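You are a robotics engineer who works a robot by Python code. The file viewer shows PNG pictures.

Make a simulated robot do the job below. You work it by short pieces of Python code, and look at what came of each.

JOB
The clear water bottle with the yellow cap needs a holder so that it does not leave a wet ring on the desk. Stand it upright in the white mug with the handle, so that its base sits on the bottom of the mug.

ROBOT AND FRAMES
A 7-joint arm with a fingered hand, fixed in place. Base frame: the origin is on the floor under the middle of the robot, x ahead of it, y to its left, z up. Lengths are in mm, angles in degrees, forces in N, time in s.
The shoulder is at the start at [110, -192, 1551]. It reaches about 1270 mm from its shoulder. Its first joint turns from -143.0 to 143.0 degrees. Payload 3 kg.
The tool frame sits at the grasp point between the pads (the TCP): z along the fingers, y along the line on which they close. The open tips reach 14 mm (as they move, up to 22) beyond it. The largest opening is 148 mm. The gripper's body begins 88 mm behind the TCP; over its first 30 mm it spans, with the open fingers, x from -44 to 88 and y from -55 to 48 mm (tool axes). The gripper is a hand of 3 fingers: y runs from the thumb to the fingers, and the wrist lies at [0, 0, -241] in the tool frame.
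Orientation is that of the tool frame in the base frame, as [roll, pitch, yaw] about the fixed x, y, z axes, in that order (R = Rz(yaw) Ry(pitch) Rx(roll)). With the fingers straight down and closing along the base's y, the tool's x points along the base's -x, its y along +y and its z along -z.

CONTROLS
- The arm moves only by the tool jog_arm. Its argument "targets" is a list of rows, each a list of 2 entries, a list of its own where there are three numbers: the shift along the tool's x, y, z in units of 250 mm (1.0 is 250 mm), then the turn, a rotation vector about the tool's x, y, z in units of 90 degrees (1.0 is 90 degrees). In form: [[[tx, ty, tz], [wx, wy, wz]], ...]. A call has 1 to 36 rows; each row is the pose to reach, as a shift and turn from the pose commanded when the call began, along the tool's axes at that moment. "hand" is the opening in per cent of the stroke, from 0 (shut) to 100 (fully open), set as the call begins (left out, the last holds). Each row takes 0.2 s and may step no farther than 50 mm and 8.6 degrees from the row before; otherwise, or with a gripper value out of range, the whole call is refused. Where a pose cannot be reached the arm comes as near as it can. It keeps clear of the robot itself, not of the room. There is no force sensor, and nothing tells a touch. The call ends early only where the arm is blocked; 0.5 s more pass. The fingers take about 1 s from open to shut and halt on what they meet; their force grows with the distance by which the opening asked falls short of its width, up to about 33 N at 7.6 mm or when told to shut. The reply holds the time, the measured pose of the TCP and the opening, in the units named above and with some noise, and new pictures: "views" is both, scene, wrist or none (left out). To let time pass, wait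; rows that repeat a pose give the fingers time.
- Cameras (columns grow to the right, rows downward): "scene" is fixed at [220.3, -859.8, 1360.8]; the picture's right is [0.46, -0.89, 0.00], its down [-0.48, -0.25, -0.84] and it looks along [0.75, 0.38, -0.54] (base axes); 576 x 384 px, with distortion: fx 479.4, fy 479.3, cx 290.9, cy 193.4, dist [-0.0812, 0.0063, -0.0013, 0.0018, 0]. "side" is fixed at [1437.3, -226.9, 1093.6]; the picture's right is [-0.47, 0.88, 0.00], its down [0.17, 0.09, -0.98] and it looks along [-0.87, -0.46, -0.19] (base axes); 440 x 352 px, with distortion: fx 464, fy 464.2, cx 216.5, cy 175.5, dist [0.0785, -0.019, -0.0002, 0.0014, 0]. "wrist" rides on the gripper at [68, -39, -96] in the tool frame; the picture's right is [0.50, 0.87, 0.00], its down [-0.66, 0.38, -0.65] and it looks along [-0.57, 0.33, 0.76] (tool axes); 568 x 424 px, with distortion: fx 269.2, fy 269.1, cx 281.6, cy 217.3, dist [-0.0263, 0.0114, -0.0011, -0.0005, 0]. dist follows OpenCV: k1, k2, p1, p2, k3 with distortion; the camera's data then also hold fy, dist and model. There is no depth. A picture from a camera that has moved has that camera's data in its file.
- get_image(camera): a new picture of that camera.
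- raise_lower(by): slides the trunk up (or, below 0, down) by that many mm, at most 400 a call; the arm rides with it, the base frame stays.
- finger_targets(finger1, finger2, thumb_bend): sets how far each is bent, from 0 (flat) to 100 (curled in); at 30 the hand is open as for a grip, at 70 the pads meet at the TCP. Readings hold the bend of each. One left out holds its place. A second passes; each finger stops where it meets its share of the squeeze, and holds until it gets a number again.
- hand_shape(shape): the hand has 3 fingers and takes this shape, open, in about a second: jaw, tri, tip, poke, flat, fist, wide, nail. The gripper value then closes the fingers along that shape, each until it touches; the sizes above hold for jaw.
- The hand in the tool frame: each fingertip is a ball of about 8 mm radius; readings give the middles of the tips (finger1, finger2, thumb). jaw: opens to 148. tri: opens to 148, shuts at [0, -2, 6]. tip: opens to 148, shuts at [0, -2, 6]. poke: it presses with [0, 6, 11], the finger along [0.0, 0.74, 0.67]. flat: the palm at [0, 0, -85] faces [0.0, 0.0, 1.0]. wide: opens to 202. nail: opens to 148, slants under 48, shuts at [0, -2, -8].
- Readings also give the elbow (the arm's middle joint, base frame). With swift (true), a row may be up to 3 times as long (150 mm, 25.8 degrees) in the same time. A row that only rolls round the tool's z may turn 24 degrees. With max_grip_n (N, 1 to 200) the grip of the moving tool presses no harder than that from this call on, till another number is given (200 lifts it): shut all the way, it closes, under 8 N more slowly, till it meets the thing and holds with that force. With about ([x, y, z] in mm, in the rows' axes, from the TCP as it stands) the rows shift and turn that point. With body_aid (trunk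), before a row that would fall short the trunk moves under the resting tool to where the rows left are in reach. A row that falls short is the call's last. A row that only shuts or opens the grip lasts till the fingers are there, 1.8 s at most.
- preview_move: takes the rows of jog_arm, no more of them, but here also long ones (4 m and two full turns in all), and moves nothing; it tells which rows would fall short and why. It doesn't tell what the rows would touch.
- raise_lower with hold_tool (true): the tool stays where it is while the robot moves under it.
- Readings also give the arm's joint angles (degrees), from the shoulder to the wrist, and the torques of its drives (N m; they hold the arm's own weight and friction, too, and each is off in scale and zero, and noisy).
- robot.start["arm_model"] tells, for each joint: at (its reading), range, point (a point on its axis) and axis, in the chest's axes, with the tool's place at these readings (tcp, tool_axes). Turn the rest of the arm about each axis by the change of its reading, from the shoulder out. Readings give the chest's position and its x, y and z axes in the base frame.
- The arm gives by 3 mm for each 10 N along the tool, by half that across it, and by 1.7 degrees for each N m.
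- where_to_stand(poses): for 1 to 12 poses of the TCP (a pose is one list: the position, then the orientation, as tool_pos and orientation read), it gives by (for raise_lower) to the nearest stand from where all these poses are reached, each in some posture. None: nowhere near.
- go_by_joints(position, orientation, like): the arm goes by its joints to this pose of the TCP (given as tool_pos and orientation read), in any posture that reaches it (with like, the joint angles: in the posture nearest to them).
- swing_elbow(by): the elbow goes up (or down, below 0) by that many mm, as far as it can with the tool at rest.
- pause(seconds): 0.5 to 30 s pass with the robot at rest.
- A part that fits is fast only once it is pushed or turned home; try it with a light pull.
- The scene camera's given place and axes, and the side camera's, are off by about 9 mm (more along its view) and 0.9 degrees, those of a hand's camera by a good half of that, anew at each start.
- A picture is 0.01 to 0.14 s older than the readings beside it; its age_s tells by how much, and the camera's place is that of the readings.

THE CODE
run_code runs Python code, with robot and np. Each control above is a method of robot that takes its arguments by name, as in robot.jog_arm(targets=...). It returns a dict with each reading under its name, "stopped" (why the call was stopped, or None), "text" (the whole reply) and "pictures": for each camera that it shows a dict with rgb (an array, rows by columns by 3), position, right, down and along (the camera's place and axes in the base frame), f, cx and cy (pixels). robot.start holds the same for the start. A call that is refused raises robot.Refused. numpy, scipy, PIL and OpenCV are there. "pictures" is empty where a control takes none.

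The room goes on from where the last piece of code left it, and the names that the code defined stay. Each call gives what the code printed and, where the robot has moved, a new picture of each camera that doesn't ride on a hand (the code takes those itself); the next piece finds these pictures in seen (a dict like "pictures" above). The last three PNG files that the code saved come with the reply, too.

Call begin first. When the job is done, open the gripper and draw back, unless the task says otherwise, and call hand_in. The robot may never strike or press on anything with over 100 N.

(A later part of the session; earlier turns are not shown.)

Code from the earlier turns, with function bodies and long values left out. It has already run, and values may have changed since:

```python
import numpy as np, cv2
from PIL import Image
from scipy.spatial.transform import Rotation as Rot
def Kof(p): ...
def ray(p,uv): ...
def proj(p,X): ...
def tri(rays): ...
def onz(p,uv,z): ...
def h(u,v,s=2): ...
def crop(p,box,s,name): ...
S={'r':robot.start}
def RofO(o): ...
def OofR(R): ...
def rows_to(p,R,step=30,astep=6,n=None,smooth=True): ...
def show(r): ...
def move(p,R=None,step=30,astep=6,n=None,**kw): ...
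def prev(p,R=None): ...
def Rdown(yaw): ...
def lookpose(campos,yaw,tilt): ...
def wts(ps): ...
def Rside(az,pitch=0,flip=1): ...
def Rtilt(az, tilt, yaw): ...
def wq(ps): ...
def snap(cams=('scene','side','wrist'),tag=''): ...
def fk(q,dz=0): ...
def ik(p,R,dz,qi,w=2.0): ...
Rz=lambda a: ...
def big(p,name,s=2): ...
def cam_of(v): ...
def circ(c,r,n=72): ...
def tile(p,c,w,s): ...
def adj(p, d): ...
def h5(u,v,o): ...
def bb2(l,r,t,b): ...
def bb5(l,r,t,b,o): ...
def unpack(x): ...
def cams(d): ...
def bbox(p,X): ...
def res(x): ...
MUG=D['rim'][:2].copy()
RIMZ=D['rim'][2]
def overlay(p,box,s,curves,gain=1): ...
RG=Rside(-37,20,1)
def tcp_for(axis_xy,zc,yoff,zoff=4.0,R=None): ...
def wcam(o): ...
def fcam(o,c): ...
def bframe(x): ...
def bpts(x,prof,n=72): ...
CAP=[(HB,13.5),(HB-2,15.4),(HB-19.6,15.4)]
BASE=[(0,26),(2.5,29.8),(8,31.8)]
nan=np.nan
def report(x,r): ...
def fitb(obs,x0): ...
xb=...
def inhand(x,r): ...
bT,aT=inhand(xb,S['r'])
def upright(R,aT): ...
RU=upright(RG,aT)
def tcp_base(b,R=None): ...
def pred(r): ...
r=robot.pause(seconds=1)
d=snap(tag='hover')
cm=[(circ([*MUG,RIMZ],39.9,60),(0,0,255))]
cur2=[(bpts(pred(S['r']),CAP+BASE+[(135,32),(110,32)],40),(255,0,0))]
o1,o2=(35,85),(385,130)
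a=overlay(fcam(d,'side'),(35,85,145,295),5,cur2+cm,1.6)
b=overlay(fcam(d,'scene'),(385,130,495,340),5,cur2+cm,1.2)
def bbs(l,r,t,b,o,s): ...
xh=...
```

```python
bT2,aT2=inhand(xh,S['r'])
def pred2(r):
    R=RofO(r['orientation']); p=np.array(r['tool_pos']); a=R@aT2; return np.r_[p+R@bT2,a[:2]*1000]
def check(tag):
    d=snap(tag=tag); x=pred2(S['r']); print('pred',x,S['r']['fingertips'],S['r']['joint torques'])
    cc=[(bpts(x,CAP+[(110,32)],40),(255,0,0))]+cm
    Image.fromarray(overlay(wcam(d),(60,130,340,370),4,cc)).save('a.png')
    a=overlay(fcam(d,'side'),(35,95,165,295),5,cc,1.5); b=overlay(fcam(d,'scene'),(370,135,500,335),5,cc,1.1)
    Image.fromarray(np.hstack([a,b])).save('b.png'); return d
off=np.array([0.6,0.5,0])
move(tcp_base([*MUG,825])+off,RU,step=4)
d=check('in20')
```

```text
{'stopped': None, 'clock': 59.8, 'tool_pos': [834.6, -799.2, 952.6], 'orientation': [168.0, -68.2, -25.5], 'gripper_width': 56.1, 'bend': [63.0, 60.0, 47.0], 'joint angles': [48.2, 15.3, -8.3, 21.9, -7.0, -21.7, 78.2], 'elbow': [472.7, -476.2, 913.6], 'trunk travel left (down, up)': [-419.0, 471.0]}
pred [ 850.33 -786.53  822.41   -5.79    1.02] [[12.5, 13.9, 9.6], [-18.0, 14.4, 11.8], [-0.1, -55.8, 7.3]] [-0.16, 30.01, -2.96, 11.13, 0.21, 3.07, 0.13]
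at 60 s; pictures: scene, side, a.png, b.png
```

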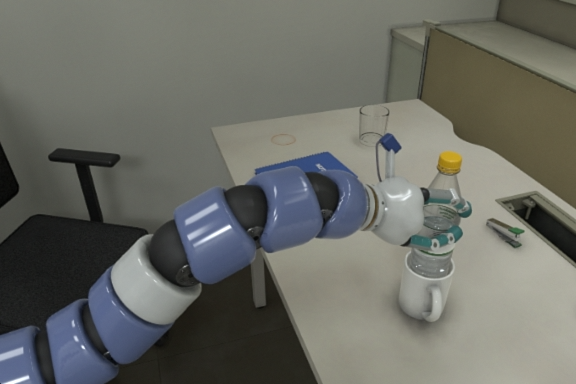

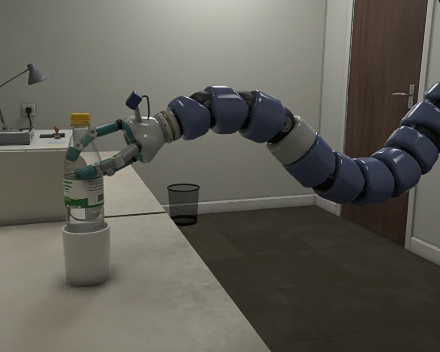

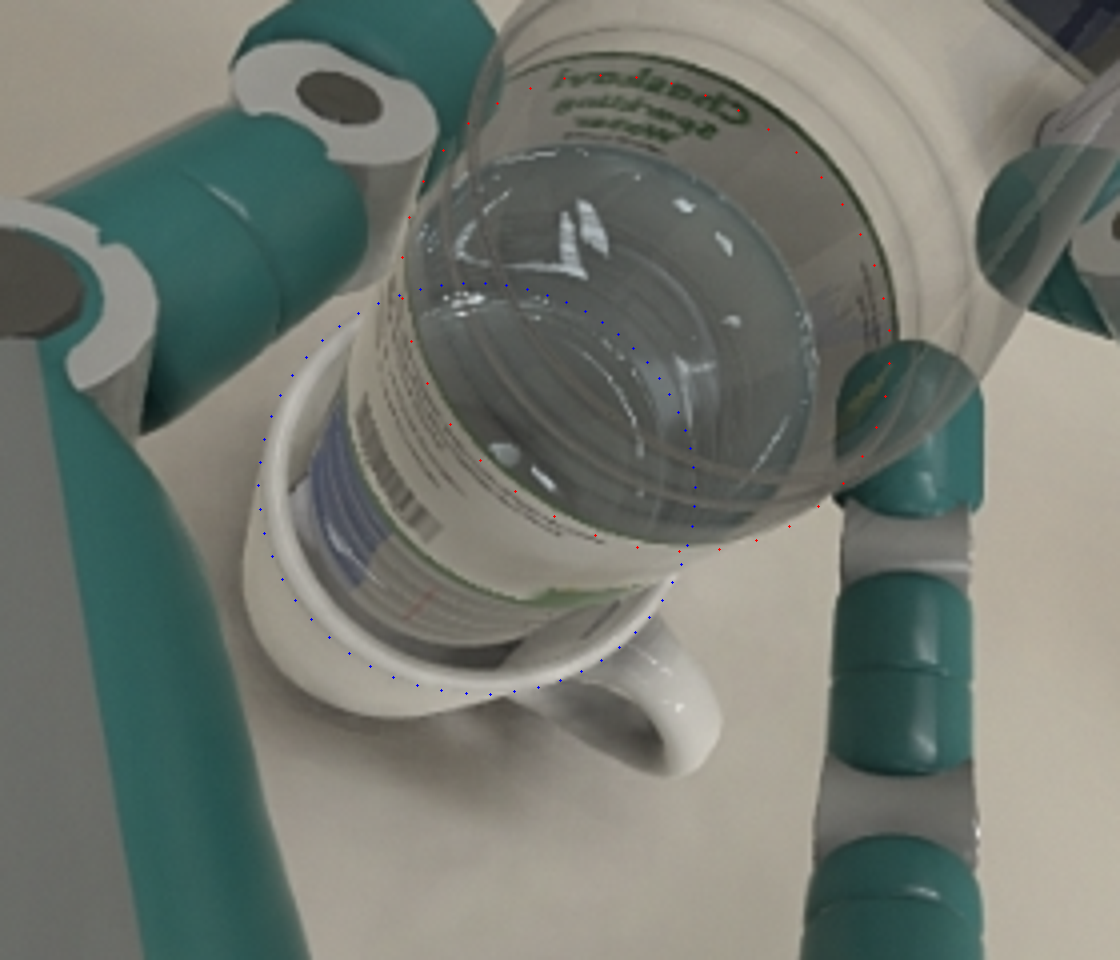

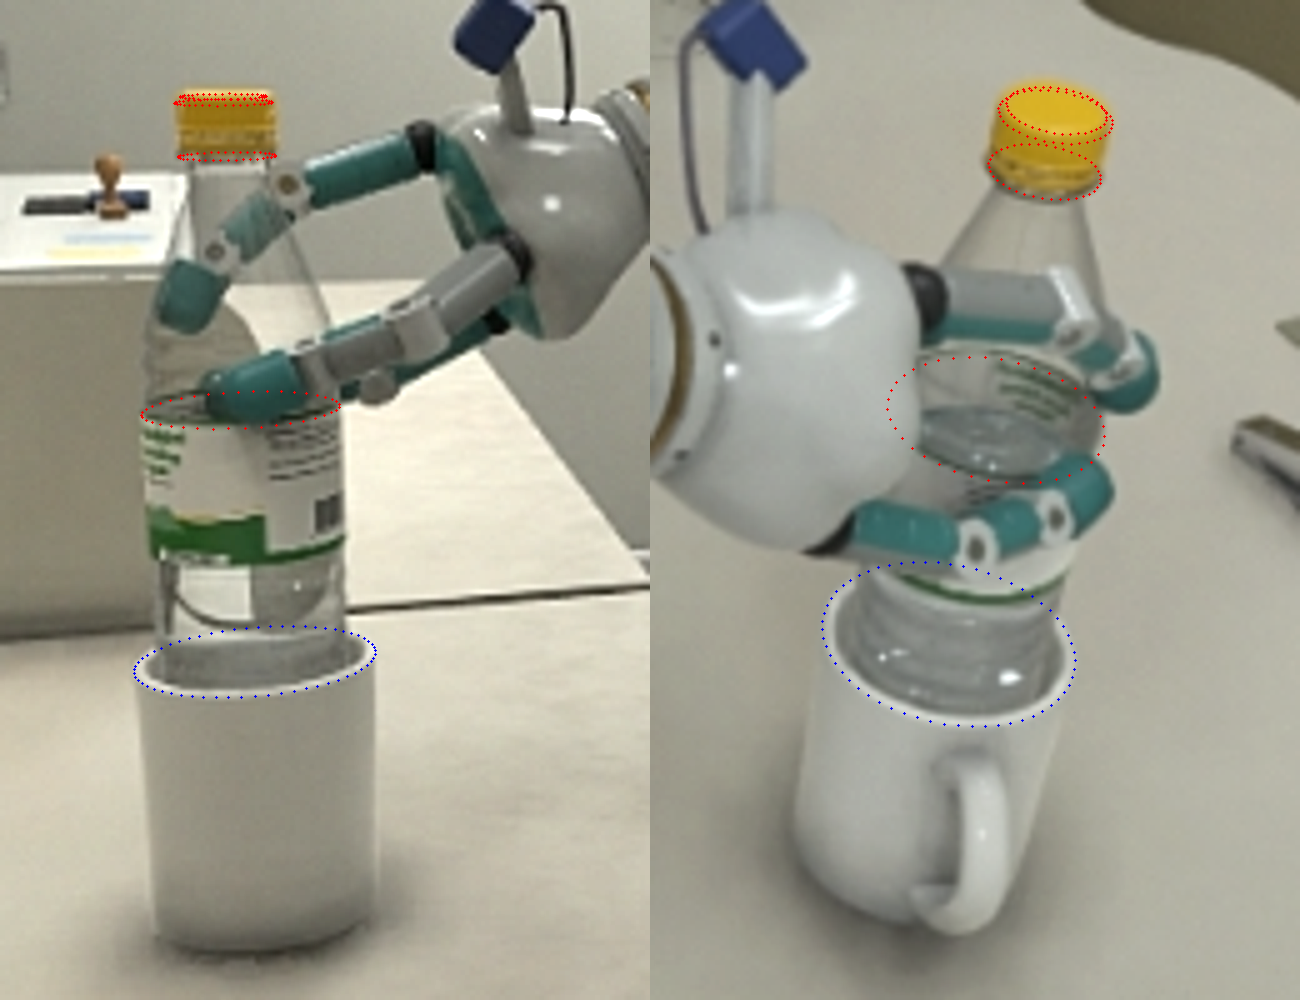

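```python
move(tcp_base([*MUG,767])+off,RU,step=5)
S['r']=robot.pause(seconds=0.7)
d=check('in77')
```

```text
{'stopped': None, 'clock': 62.7, 'tool_pos': [835.8, -799.2, 894.5], 'orientation': [167.9, -68.3, -25.4], 'gripper_width': 56.1, 'bend': [63.0, 60.0, 47.0], 'joint angles': [48.6, 14.2, -8.1, 20.9, -6.1, -19.3, 77.7], 'elbow': [461.8, -467.7, 876.7], 'trunk travel left (down, up)': [-419.0, 471.0]}
pred [ 851.7  -786.6   764.32   -7.09    2.35] [[12.5, 13.9, 9.6], [-18.0, 14.4, 11.8], [-0.1, -55.8, 7.3]] [0.45, 29.59, -2.62, 12.35, 0.33, 3.16, 0.08]
at 63 s; pictures: scene, side, a.png, b.png
```

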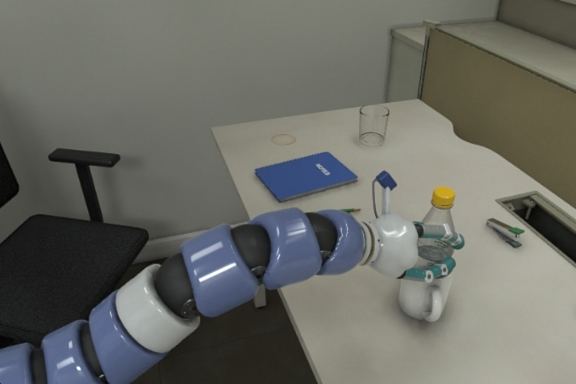

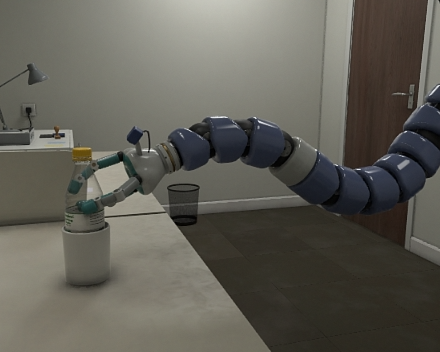

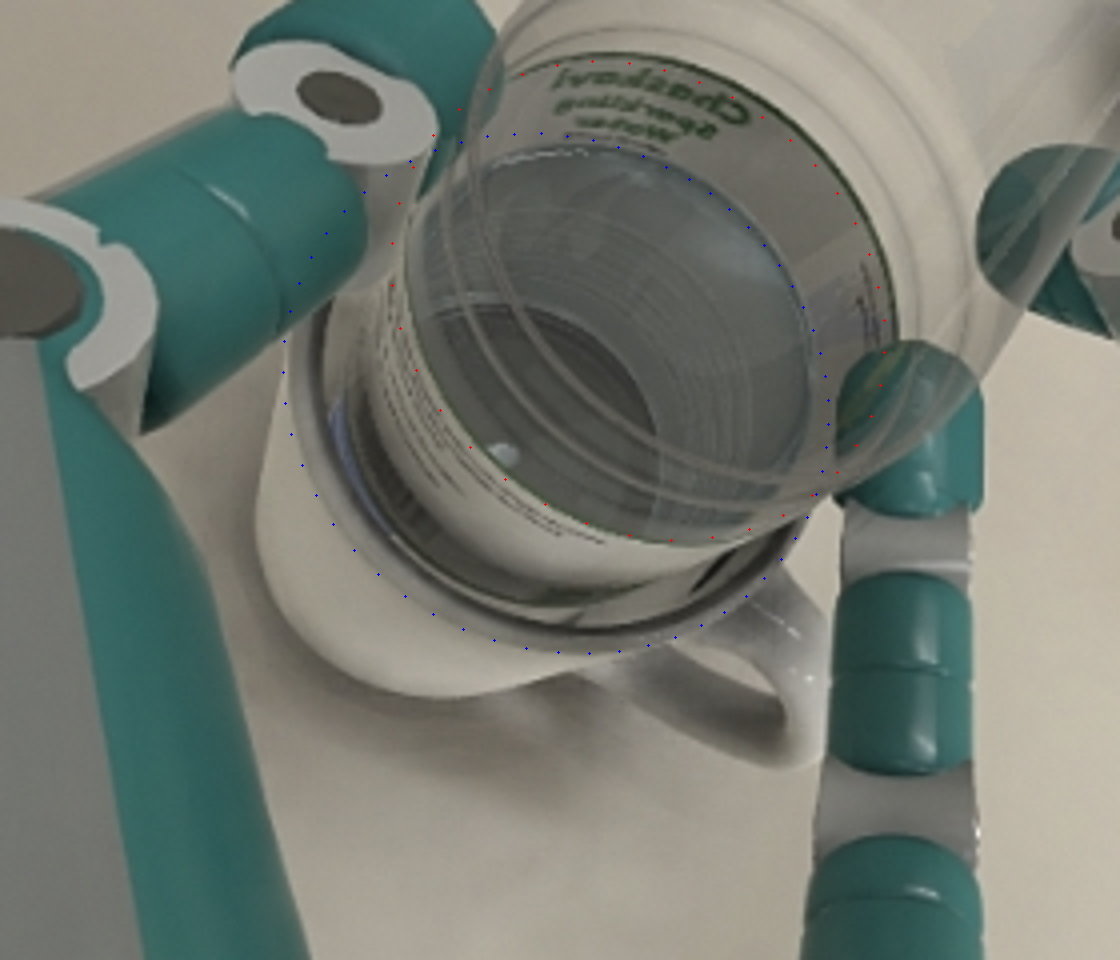

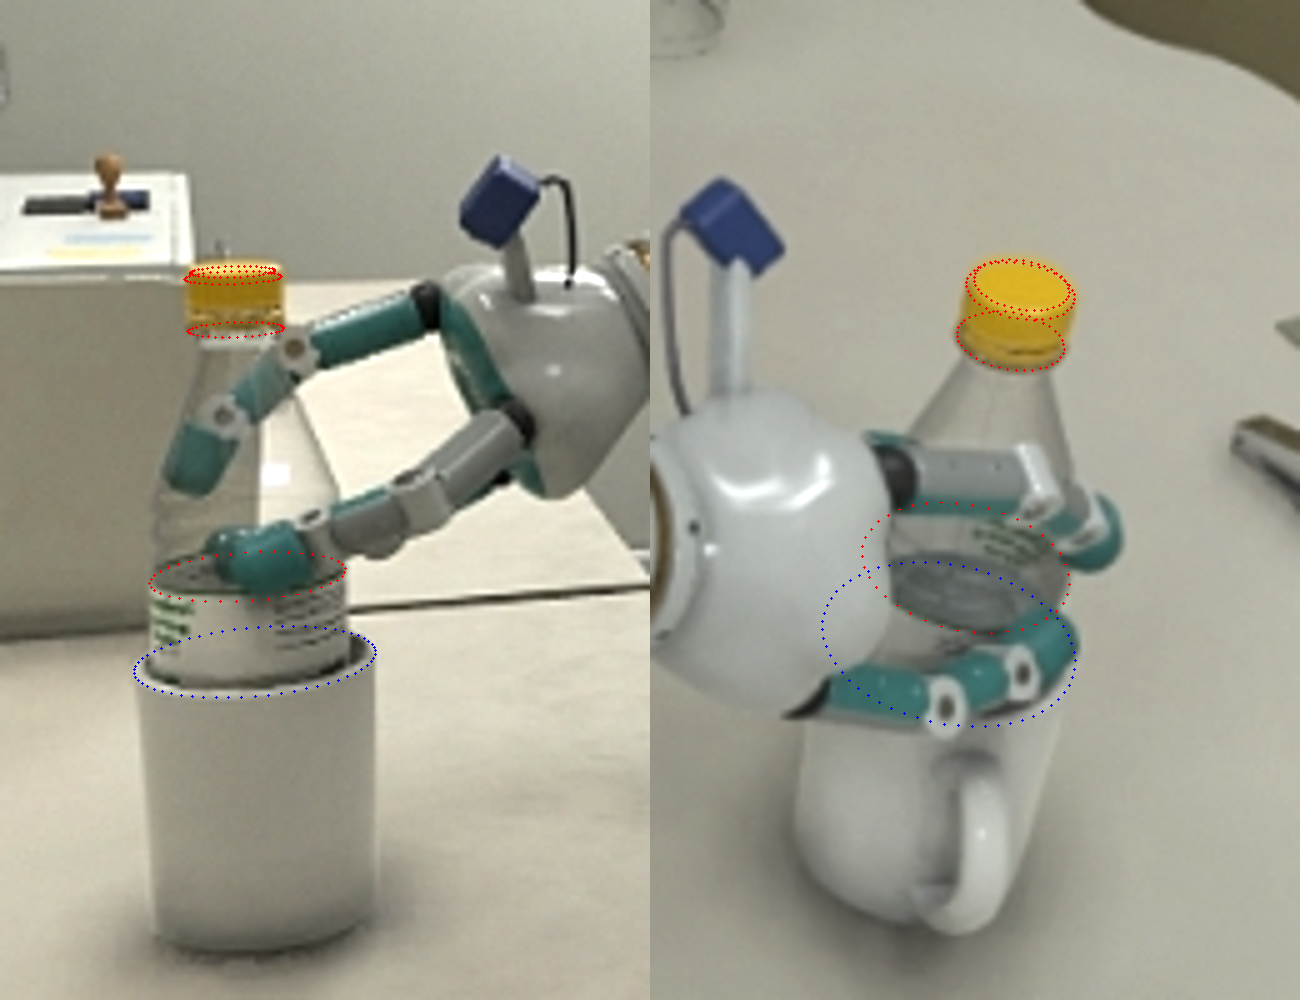

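```python
off=np.array([-0.4,0.9,0])
for z in np.arange(765,750,-2.0):
    r=robot.jog_arm(targets=rows_to(tcp_base([*MUG,z])+off,RU,n=2)); S['p']=tcp_base([*MUG,z])+off; S['r']=r
    print(z,r['stopped'],r['tool_pos'],r['joint torques'],r['fingertips'])
    if r['stopped'] or r['joint torques'][5]<2.3: break
S['r']=robot.pause(seconds=0.7)
d=check('down')
```

```text
765.0 None [834.4, -798.1, 892.0] [-0.6, 28.83, -3.79, 10.85, 0.35, 3.13, 0.11] [[12.5, 13.9, 9.6], [-18.0, 14.4, 11.8], [-0.1, -55.8, 7.3]]
763.0 None [833.3, -798.4, 891.5] [0.51, 29.8, -3.02, 11.83, 0.4, 3.36, -0.06] [[12.5, 13.9, 9.6], [-18.0, 14.4, 11.8], [-0.1, -55.8, 7.3]]
761.0 None [833.9, -799.3, 889.0] [0.4, 29.1, -3.03, 12.37, 0.47, 3.15, 0.01] [[12.5, 13.9, 9.6], [-18.0, 14.4, 11.8], [-0.1, -55.8, 7.3]]
759.0 None [833.2, -799.3, 886.3] [0.67, 28.12, -2.98, 10.09, 0.28, 2.94, 0.08] [[12.5, 13.9, 9.6], [-18.0, 14.4, 11.8], [-0.1, -55.8, 7.3]]
757.0 None [833.4, -798.8, 886.5] [-0.4, 24.36, -2.98, 7.31, 0.28, 1.32, 0.12] [[12.5, 13.9, 9.6], [-18.0, 14.4, 11.8], [-0.1, -55.8, 7.3]]
pred [ 849.4  -786.2   756.12   -7.09    2.35] [[12.5, 13.9, 9.6], [-17.2, 13.4, 11.7], [-0.1, -55.8, 7.3]] [0.25, 20.43, -2.29, 3.42, 0.21, 0.33, 0.12]
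at 68 s; pictures: scene, side, a.png, b.png
```

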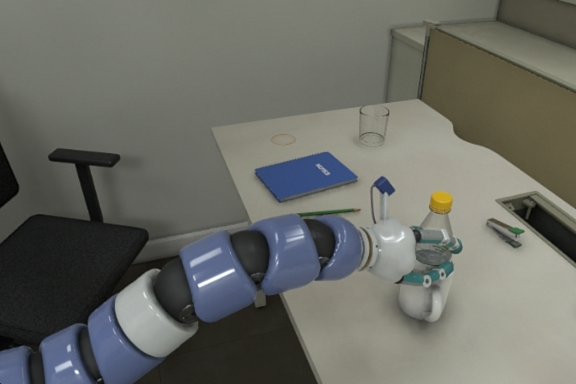

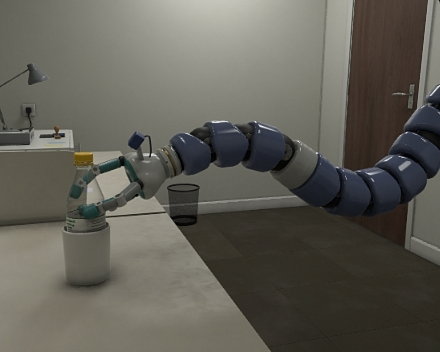

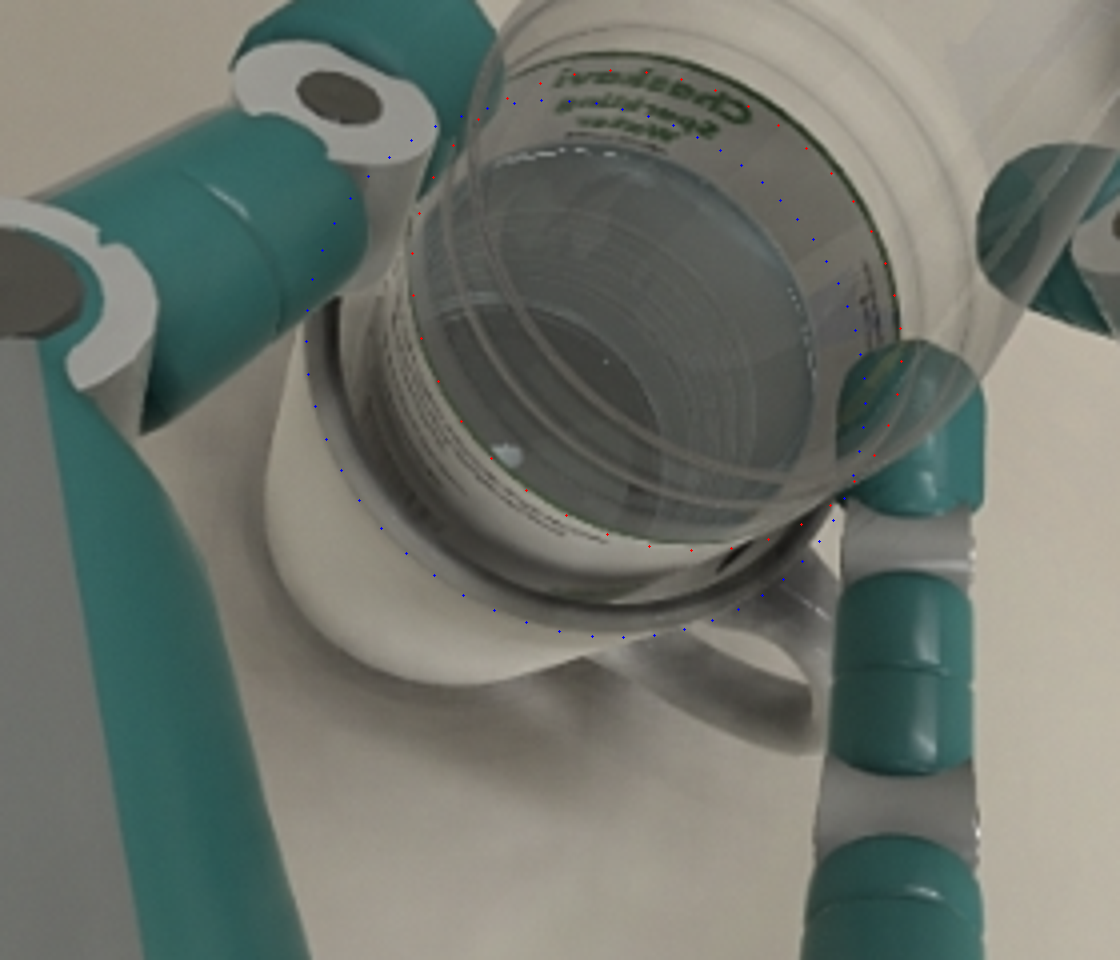

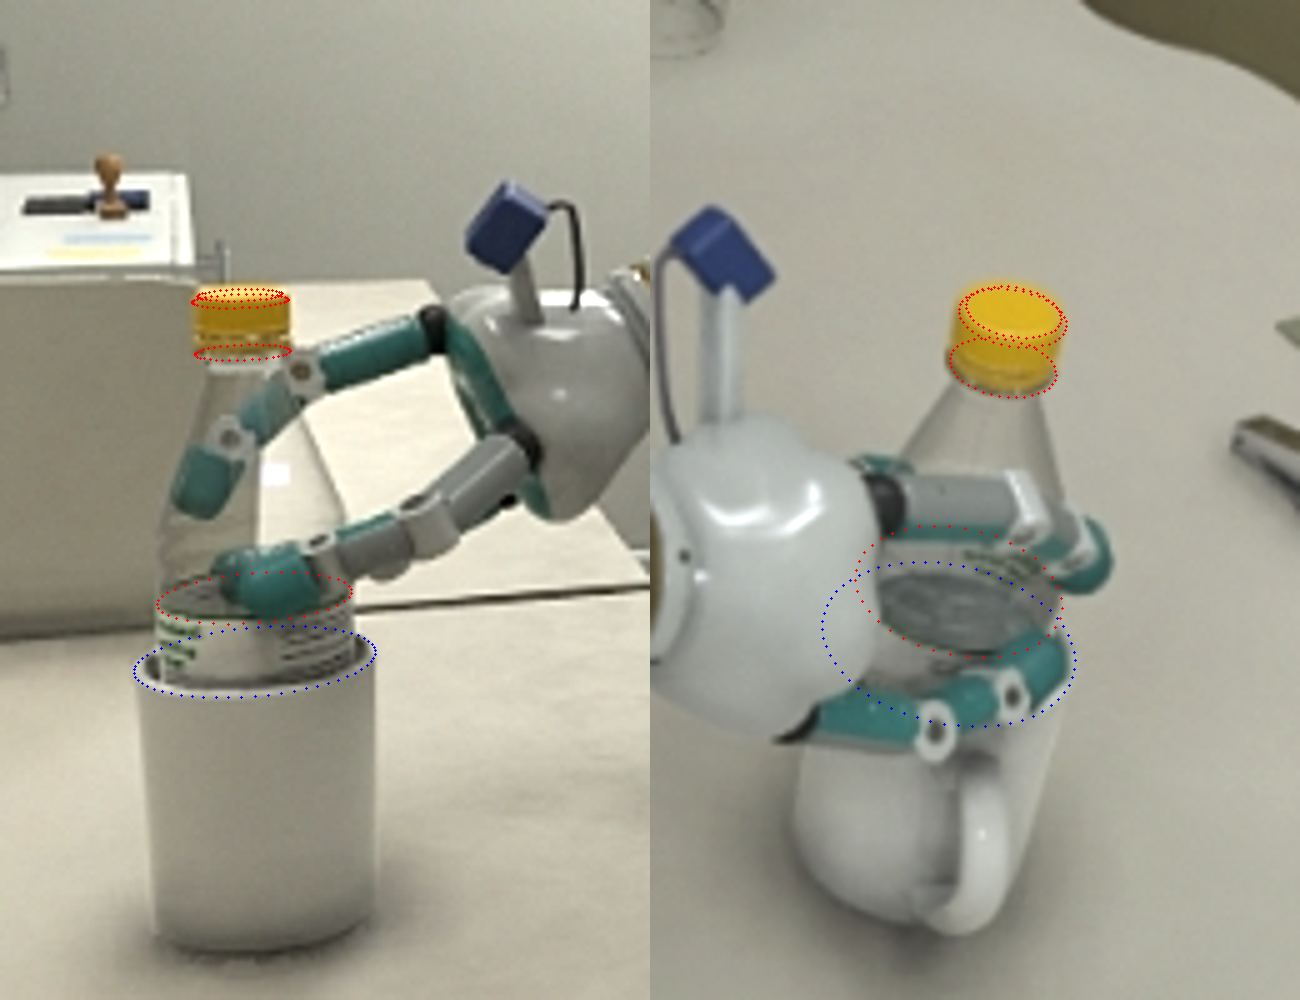

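```python
r=robot.finger_targets(thumb_bend=38); S['r']=r; print(r['fingertips'],r['bend'],r['joint torques'])
r=robot.finger_targets(thumb_bend=12); S['r']=r; print(r['fingertips'],r['bend'],r['joint torques'])
d=check('rel')
```

```text
[[10.6, 2.0, 8.4], [-13.9, 2.5, 9.0], [-0.3, -76.5, 5.1]] [68.0, 66.0, 37.0] [-1.56, 16.92, -4.42, 0.33, 0.74, -0.89, 0.05]
[[5.0, -3.8, 4.8], [-9.4, -7.8, 7.1], [-0.8, -102.6, -5.6]] [72.0, 71.0, 30.0] [-0.44, 21.36, -3.5, 5.22, 0.49, 0.73, 0.05]
pred [ 850.32 -785.91  755.24   -7.64    1.22] [[5.0, -3.8, 4.8], [-9.4, -7.8, 7.1], [-0.8, -102.6, -5.6]] [-0.44, 21.36, -3.5, 5.22, 0.49, 0.73, 0.05]
at 70 s; pictures: scene, side, a.png, b.png
```

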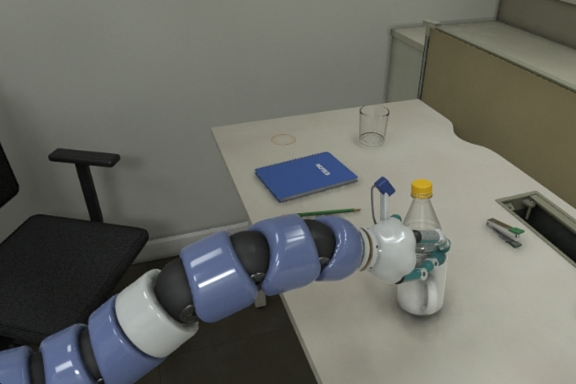

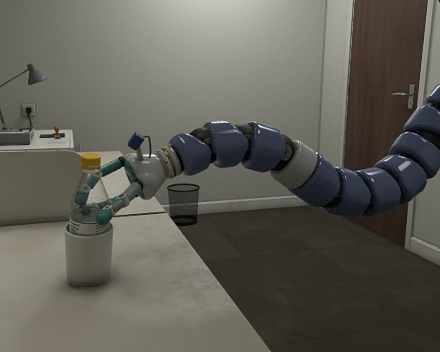

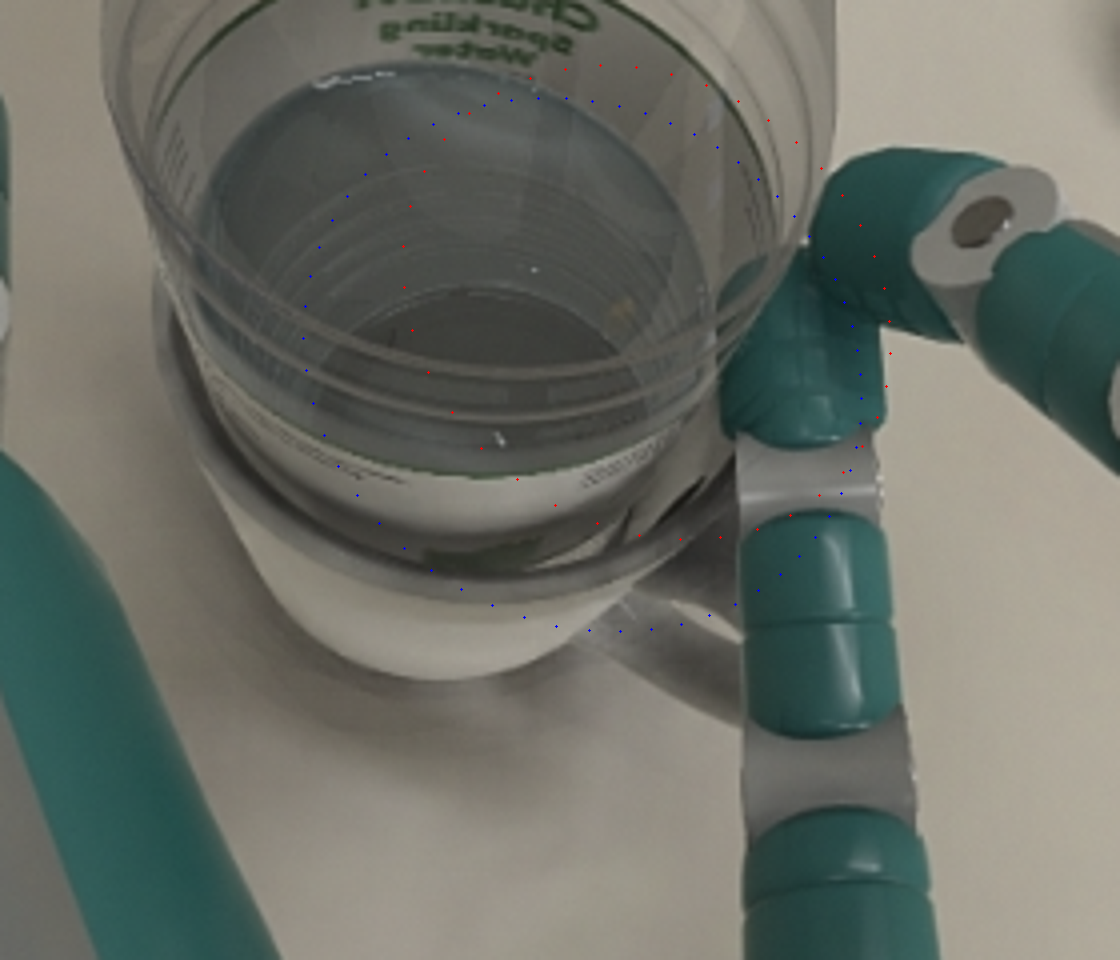

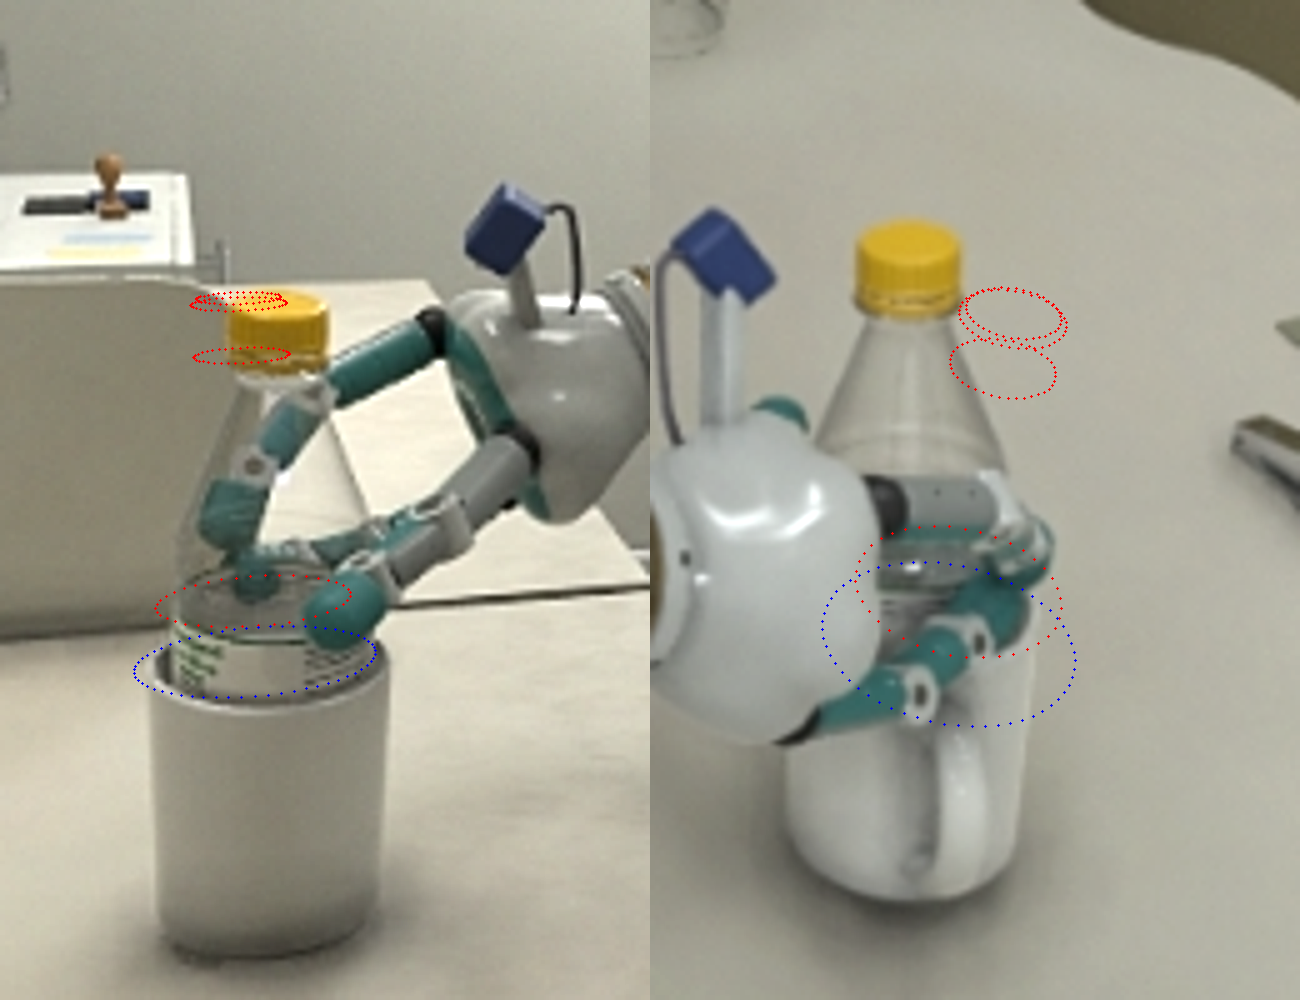

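```python
yh=RU[:,1].copy(); yh[2]=0; yh/=np.linalg.norm(yh); print(yh)
pdown=S['p'].copy()
r=move(pdown+yh*20,RU,step=1.0); print(r['fingertips'])
S['r']=robot.pause(seconds=1)
d=check('settle')
```

```text
[-0.6 -0.8  0. ]
{'stopped': None, 'clock': 74.4, 'tool_pos': [822.7, -814.4, 883.8], 'orientation': [168.2, -68.3, -25.8], 'gripper_width': 89.3, 'bend': [72.0, 71.0, 18.0], 'joint angles': [50.2, 14.0, -7.8, 20.7, -3.7, -18.9, 76.2], 'elbow': [448.7, -476.2, 871.5], 'trunk travel left (down, up)': [-419.0, 471.0]}
[[5.0, -3.8, 4.8], [-8.2, -9.0, 7.0], [0.0, -107.2, -8.8]]
pred [ 838.32 -802.08  753.75   -7.92    0.61] [[5.0, -3.8, 4.8], [-7.7, -10.0, 7.4], [0.0, -107.2, -8.8]] [-0.12, 22.2, -2.88, 5.0, 0.36, 0.82, 0.02]
at 75 s; pictures: scene, side, a.png, b.png
```

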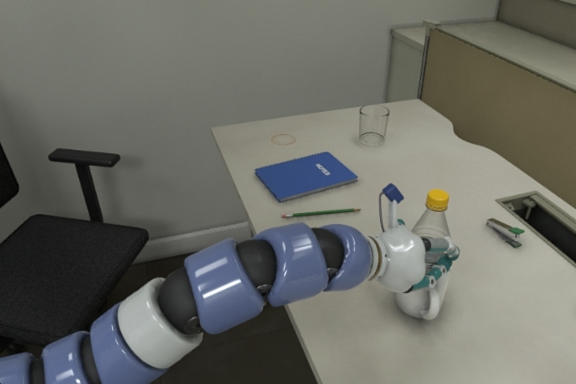

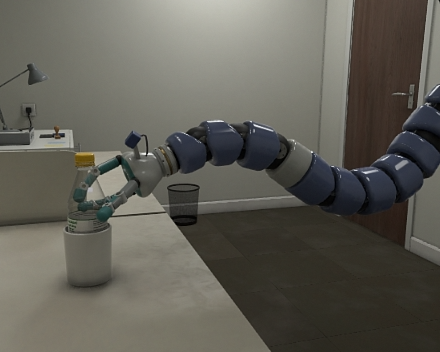

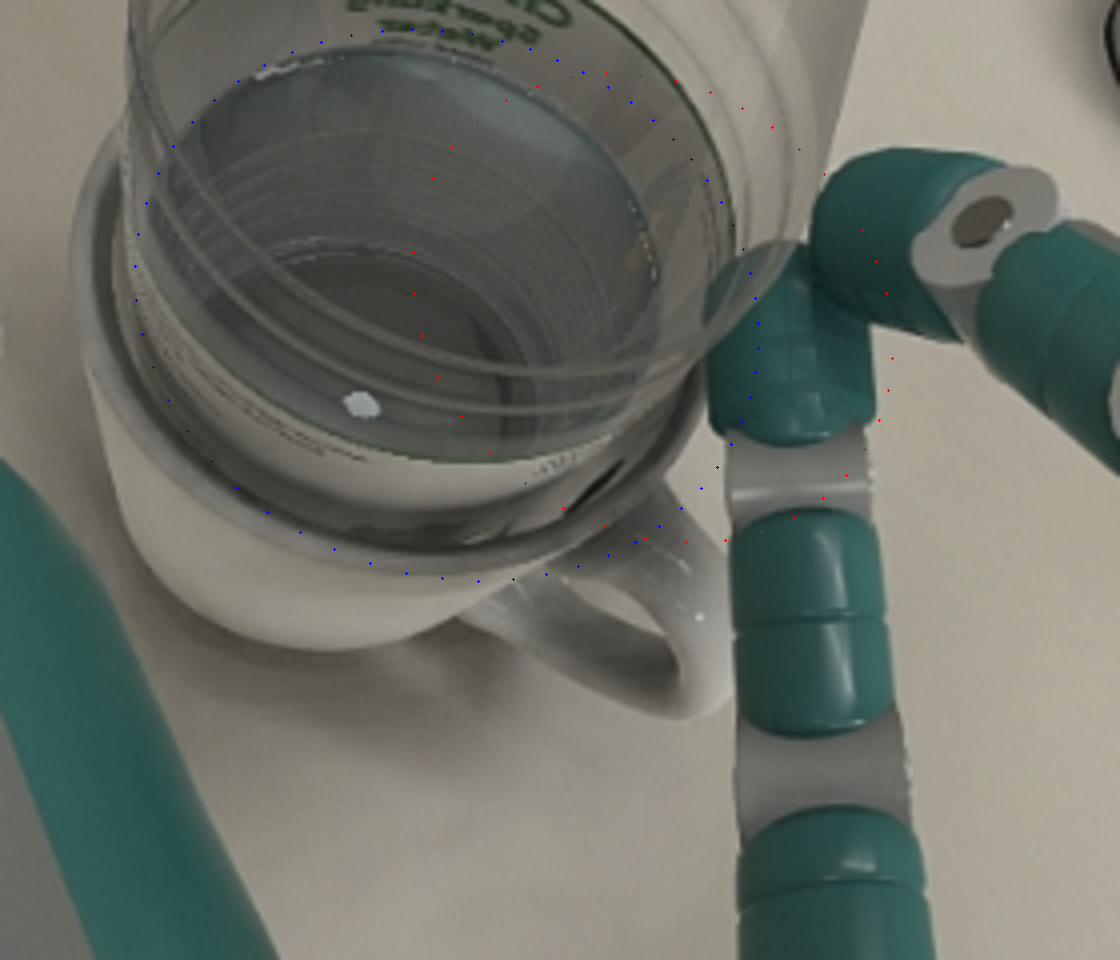

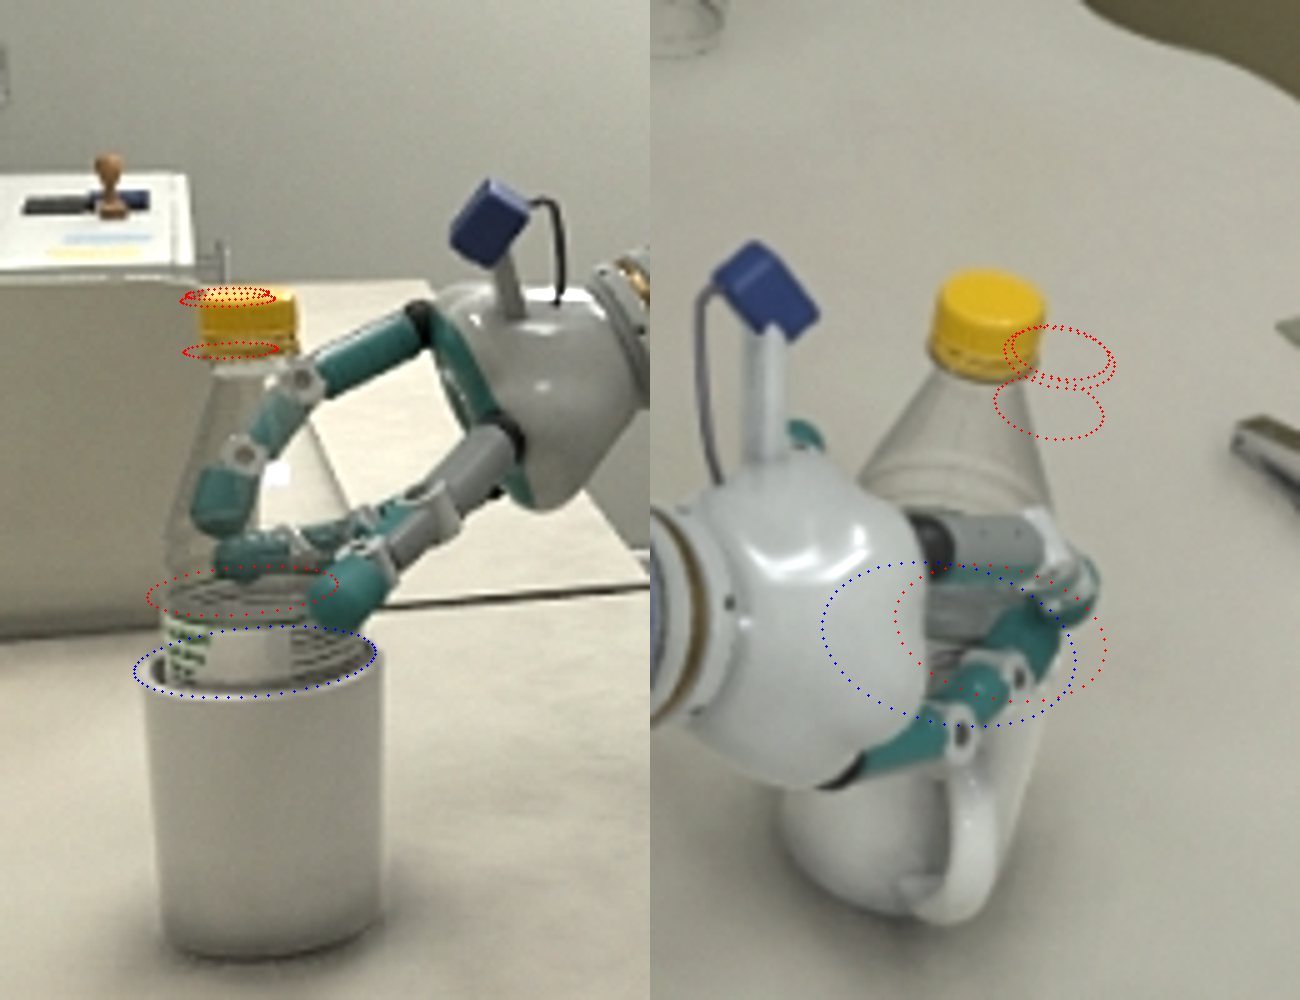

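```python
r=move(pdown+yh*28+[0,0,4],RU,step=1.5); print(r['fingertips'])
S['r']=robot.pause(seconds=1)
d=check('free'); big(d['wrist'],'a.png')
```

```text
{'stopped': None, 'clock': 77.1, 'tool_pos': [815.9, -821.0, 888.6], 'orientation': [168.1, -68.3, -25.7], 'gripper_width': 89.3, 'bend': [72.0, 71.0, 18.0], 'joint angles': [50.8, 14.1, -7.7, 20.7, -2.8, -19.1, 75.6], 'elbow': [448.2, -479.9, 870.3], 'trunk travel left (down, up)': [-419.0, 471.0]}
[[5.0, -3.8, 4.8], [-8.0, -9.6, 6.2], [0.0, -107.2, -8.8]]
pred [ 831.9  -808.38  758.34   -7.64    1.2 ] [[5.0, -3.8, 4.8], [-8.0, -9.6, 6.2], [0.0, -107.2, -8.8]] [0.63, 21.12, -2.41, 4.93, 0.26, 0.76, -0.02]
at 78 s; pictures: scene, side, b.png, a.png
```

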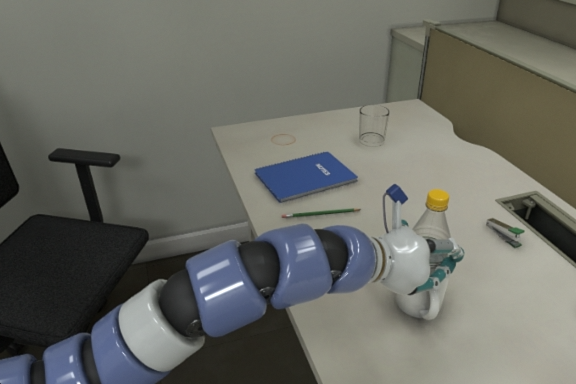

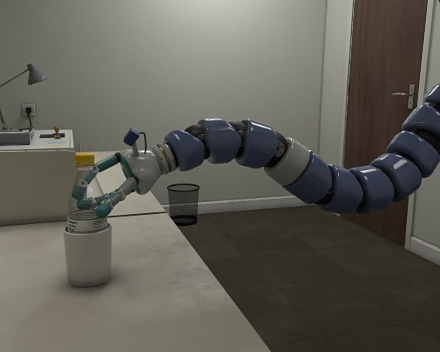

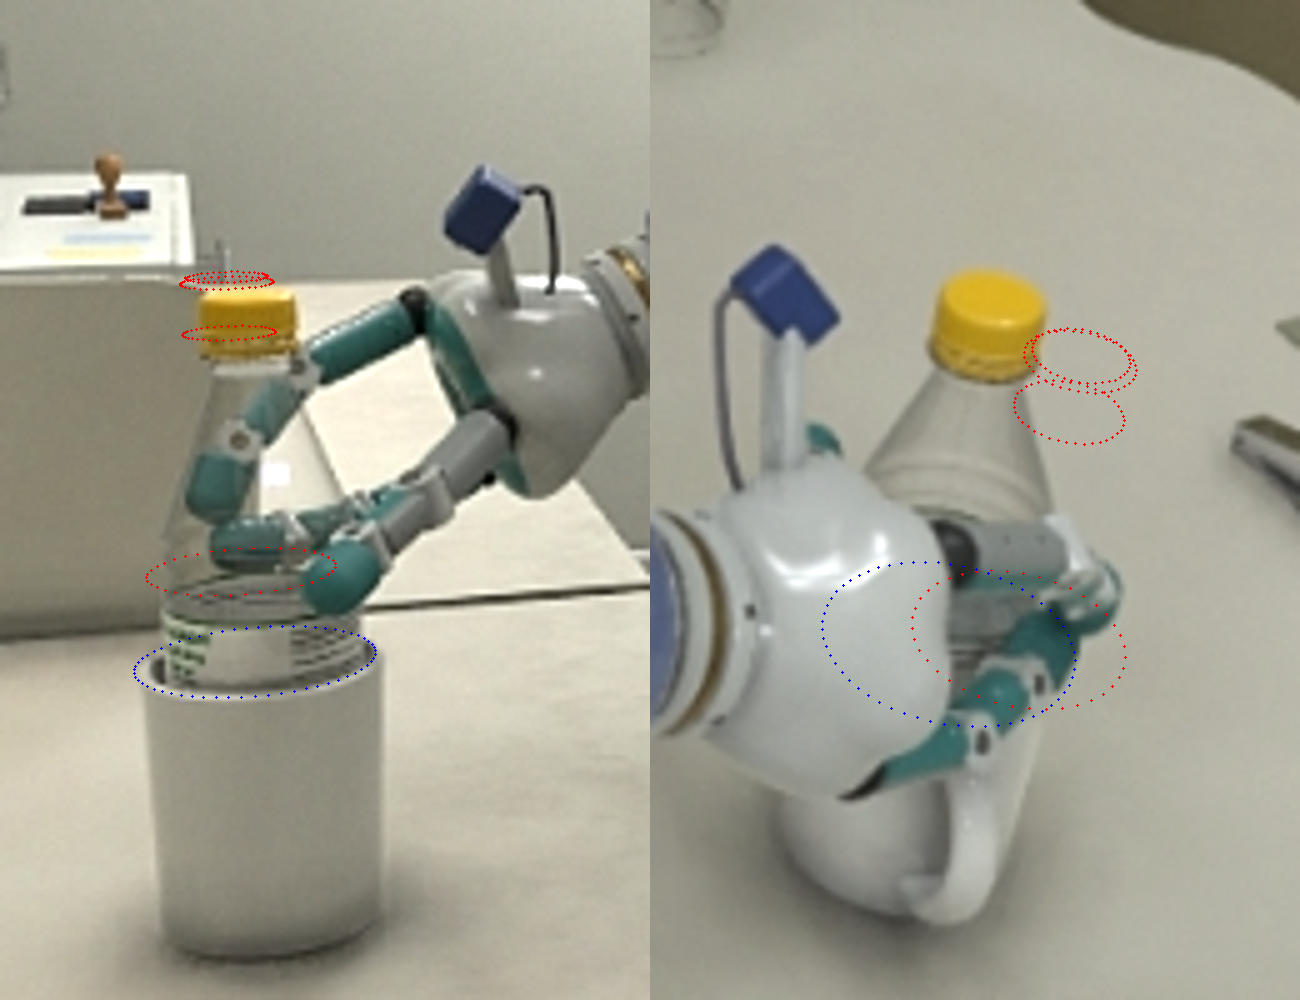

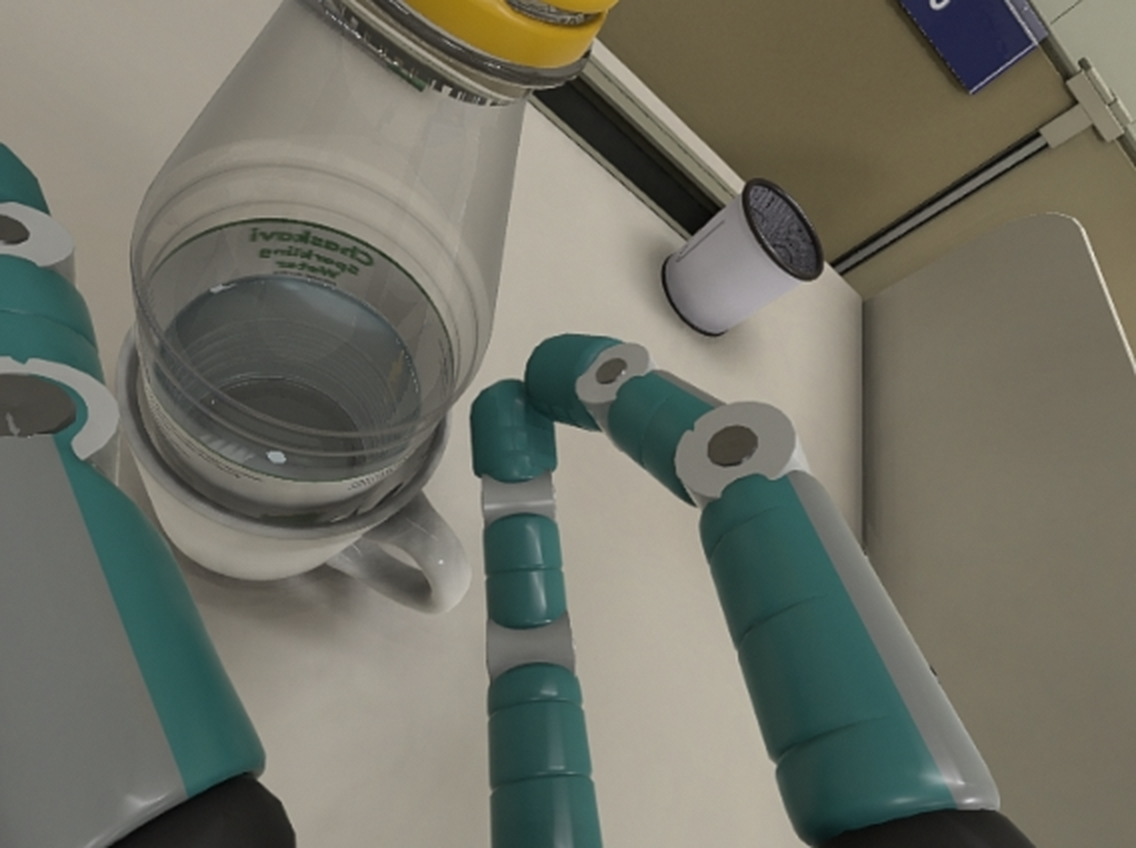

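```python
fh=RU[:,2].copy(); fh[2]=0; fh/=np.linalg.norm(fh)
pf=S['p'].copy()
r=move(pf+[0,0,60]-fh*15,RU,step=6)
r=move(pf+[0,0,175]-fh*70,RU,step=14)
r=robot.hand_shape(shape='jaw'); S['r']=r; show(r)
S['r']=robot.pause(seconds=3)
d=snap(tag='final'); big(d['wrist'],'a.png')
a=overlay(fcam(d,'side'),(35,130,145,295),6,[],1.5); b=overlay(fcam(d,'scene'),(375,170,485,335),6,[],1.1)
Image.fromarray(np.hstack([a,b])).save('b.png')
```

```text
{'stopped': None, 'clock': 80.6, 'tool_pos': [803.8, -812.1, 949.3], 'orientation': [168.3, -68.3, -25.8], 'gripper_width': 89.3, 'bend': [72.0, 71.0, 18.0], 'joint angles': [50.1, 14.6, -7.8, 22.9, -3.7, -22.4, 76.0], 'elbow': [452.2, -483.1, 899.8], 'trunk travel left (down, up)': [-419.0, 471.0]}
{'stopped': None, 'clock': 83.1, 'tool_pos': [763.3, -777.8, 1063.9], 'orientation': [168.2, -68.3, -25.8], 'gripper_width': 89.3, 'bend': [72.0, 71.0, 18.0], 'joint angles': [48.3, 15.7, -7.9, 27.5, -5.6, -29.5, 76.0], 'elbow': [456.8, -483.4, 961.3], 'trunk travel left (down, up)': [-419.0, 471.0]}
{'stopped': None, 'clock': 84.0, 'tool_pos': [762.9, -775.9, 1064.0], 'orientation': [168.2, -68.3, -25.8], 'gripper_width': 144.8, 'bend': [31.0, 30.0, 31.0], 'joint angles': [48.2, 15.6, -7.9, 27.6, -5.6, -29.6, 76.0], 'elbow': [454.7, -479.8, 960.3], 'trunk travel left (down, up)': [-419.0, 471.0]}
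at 87 s; pictures: scene, side, a.png, b.png
```

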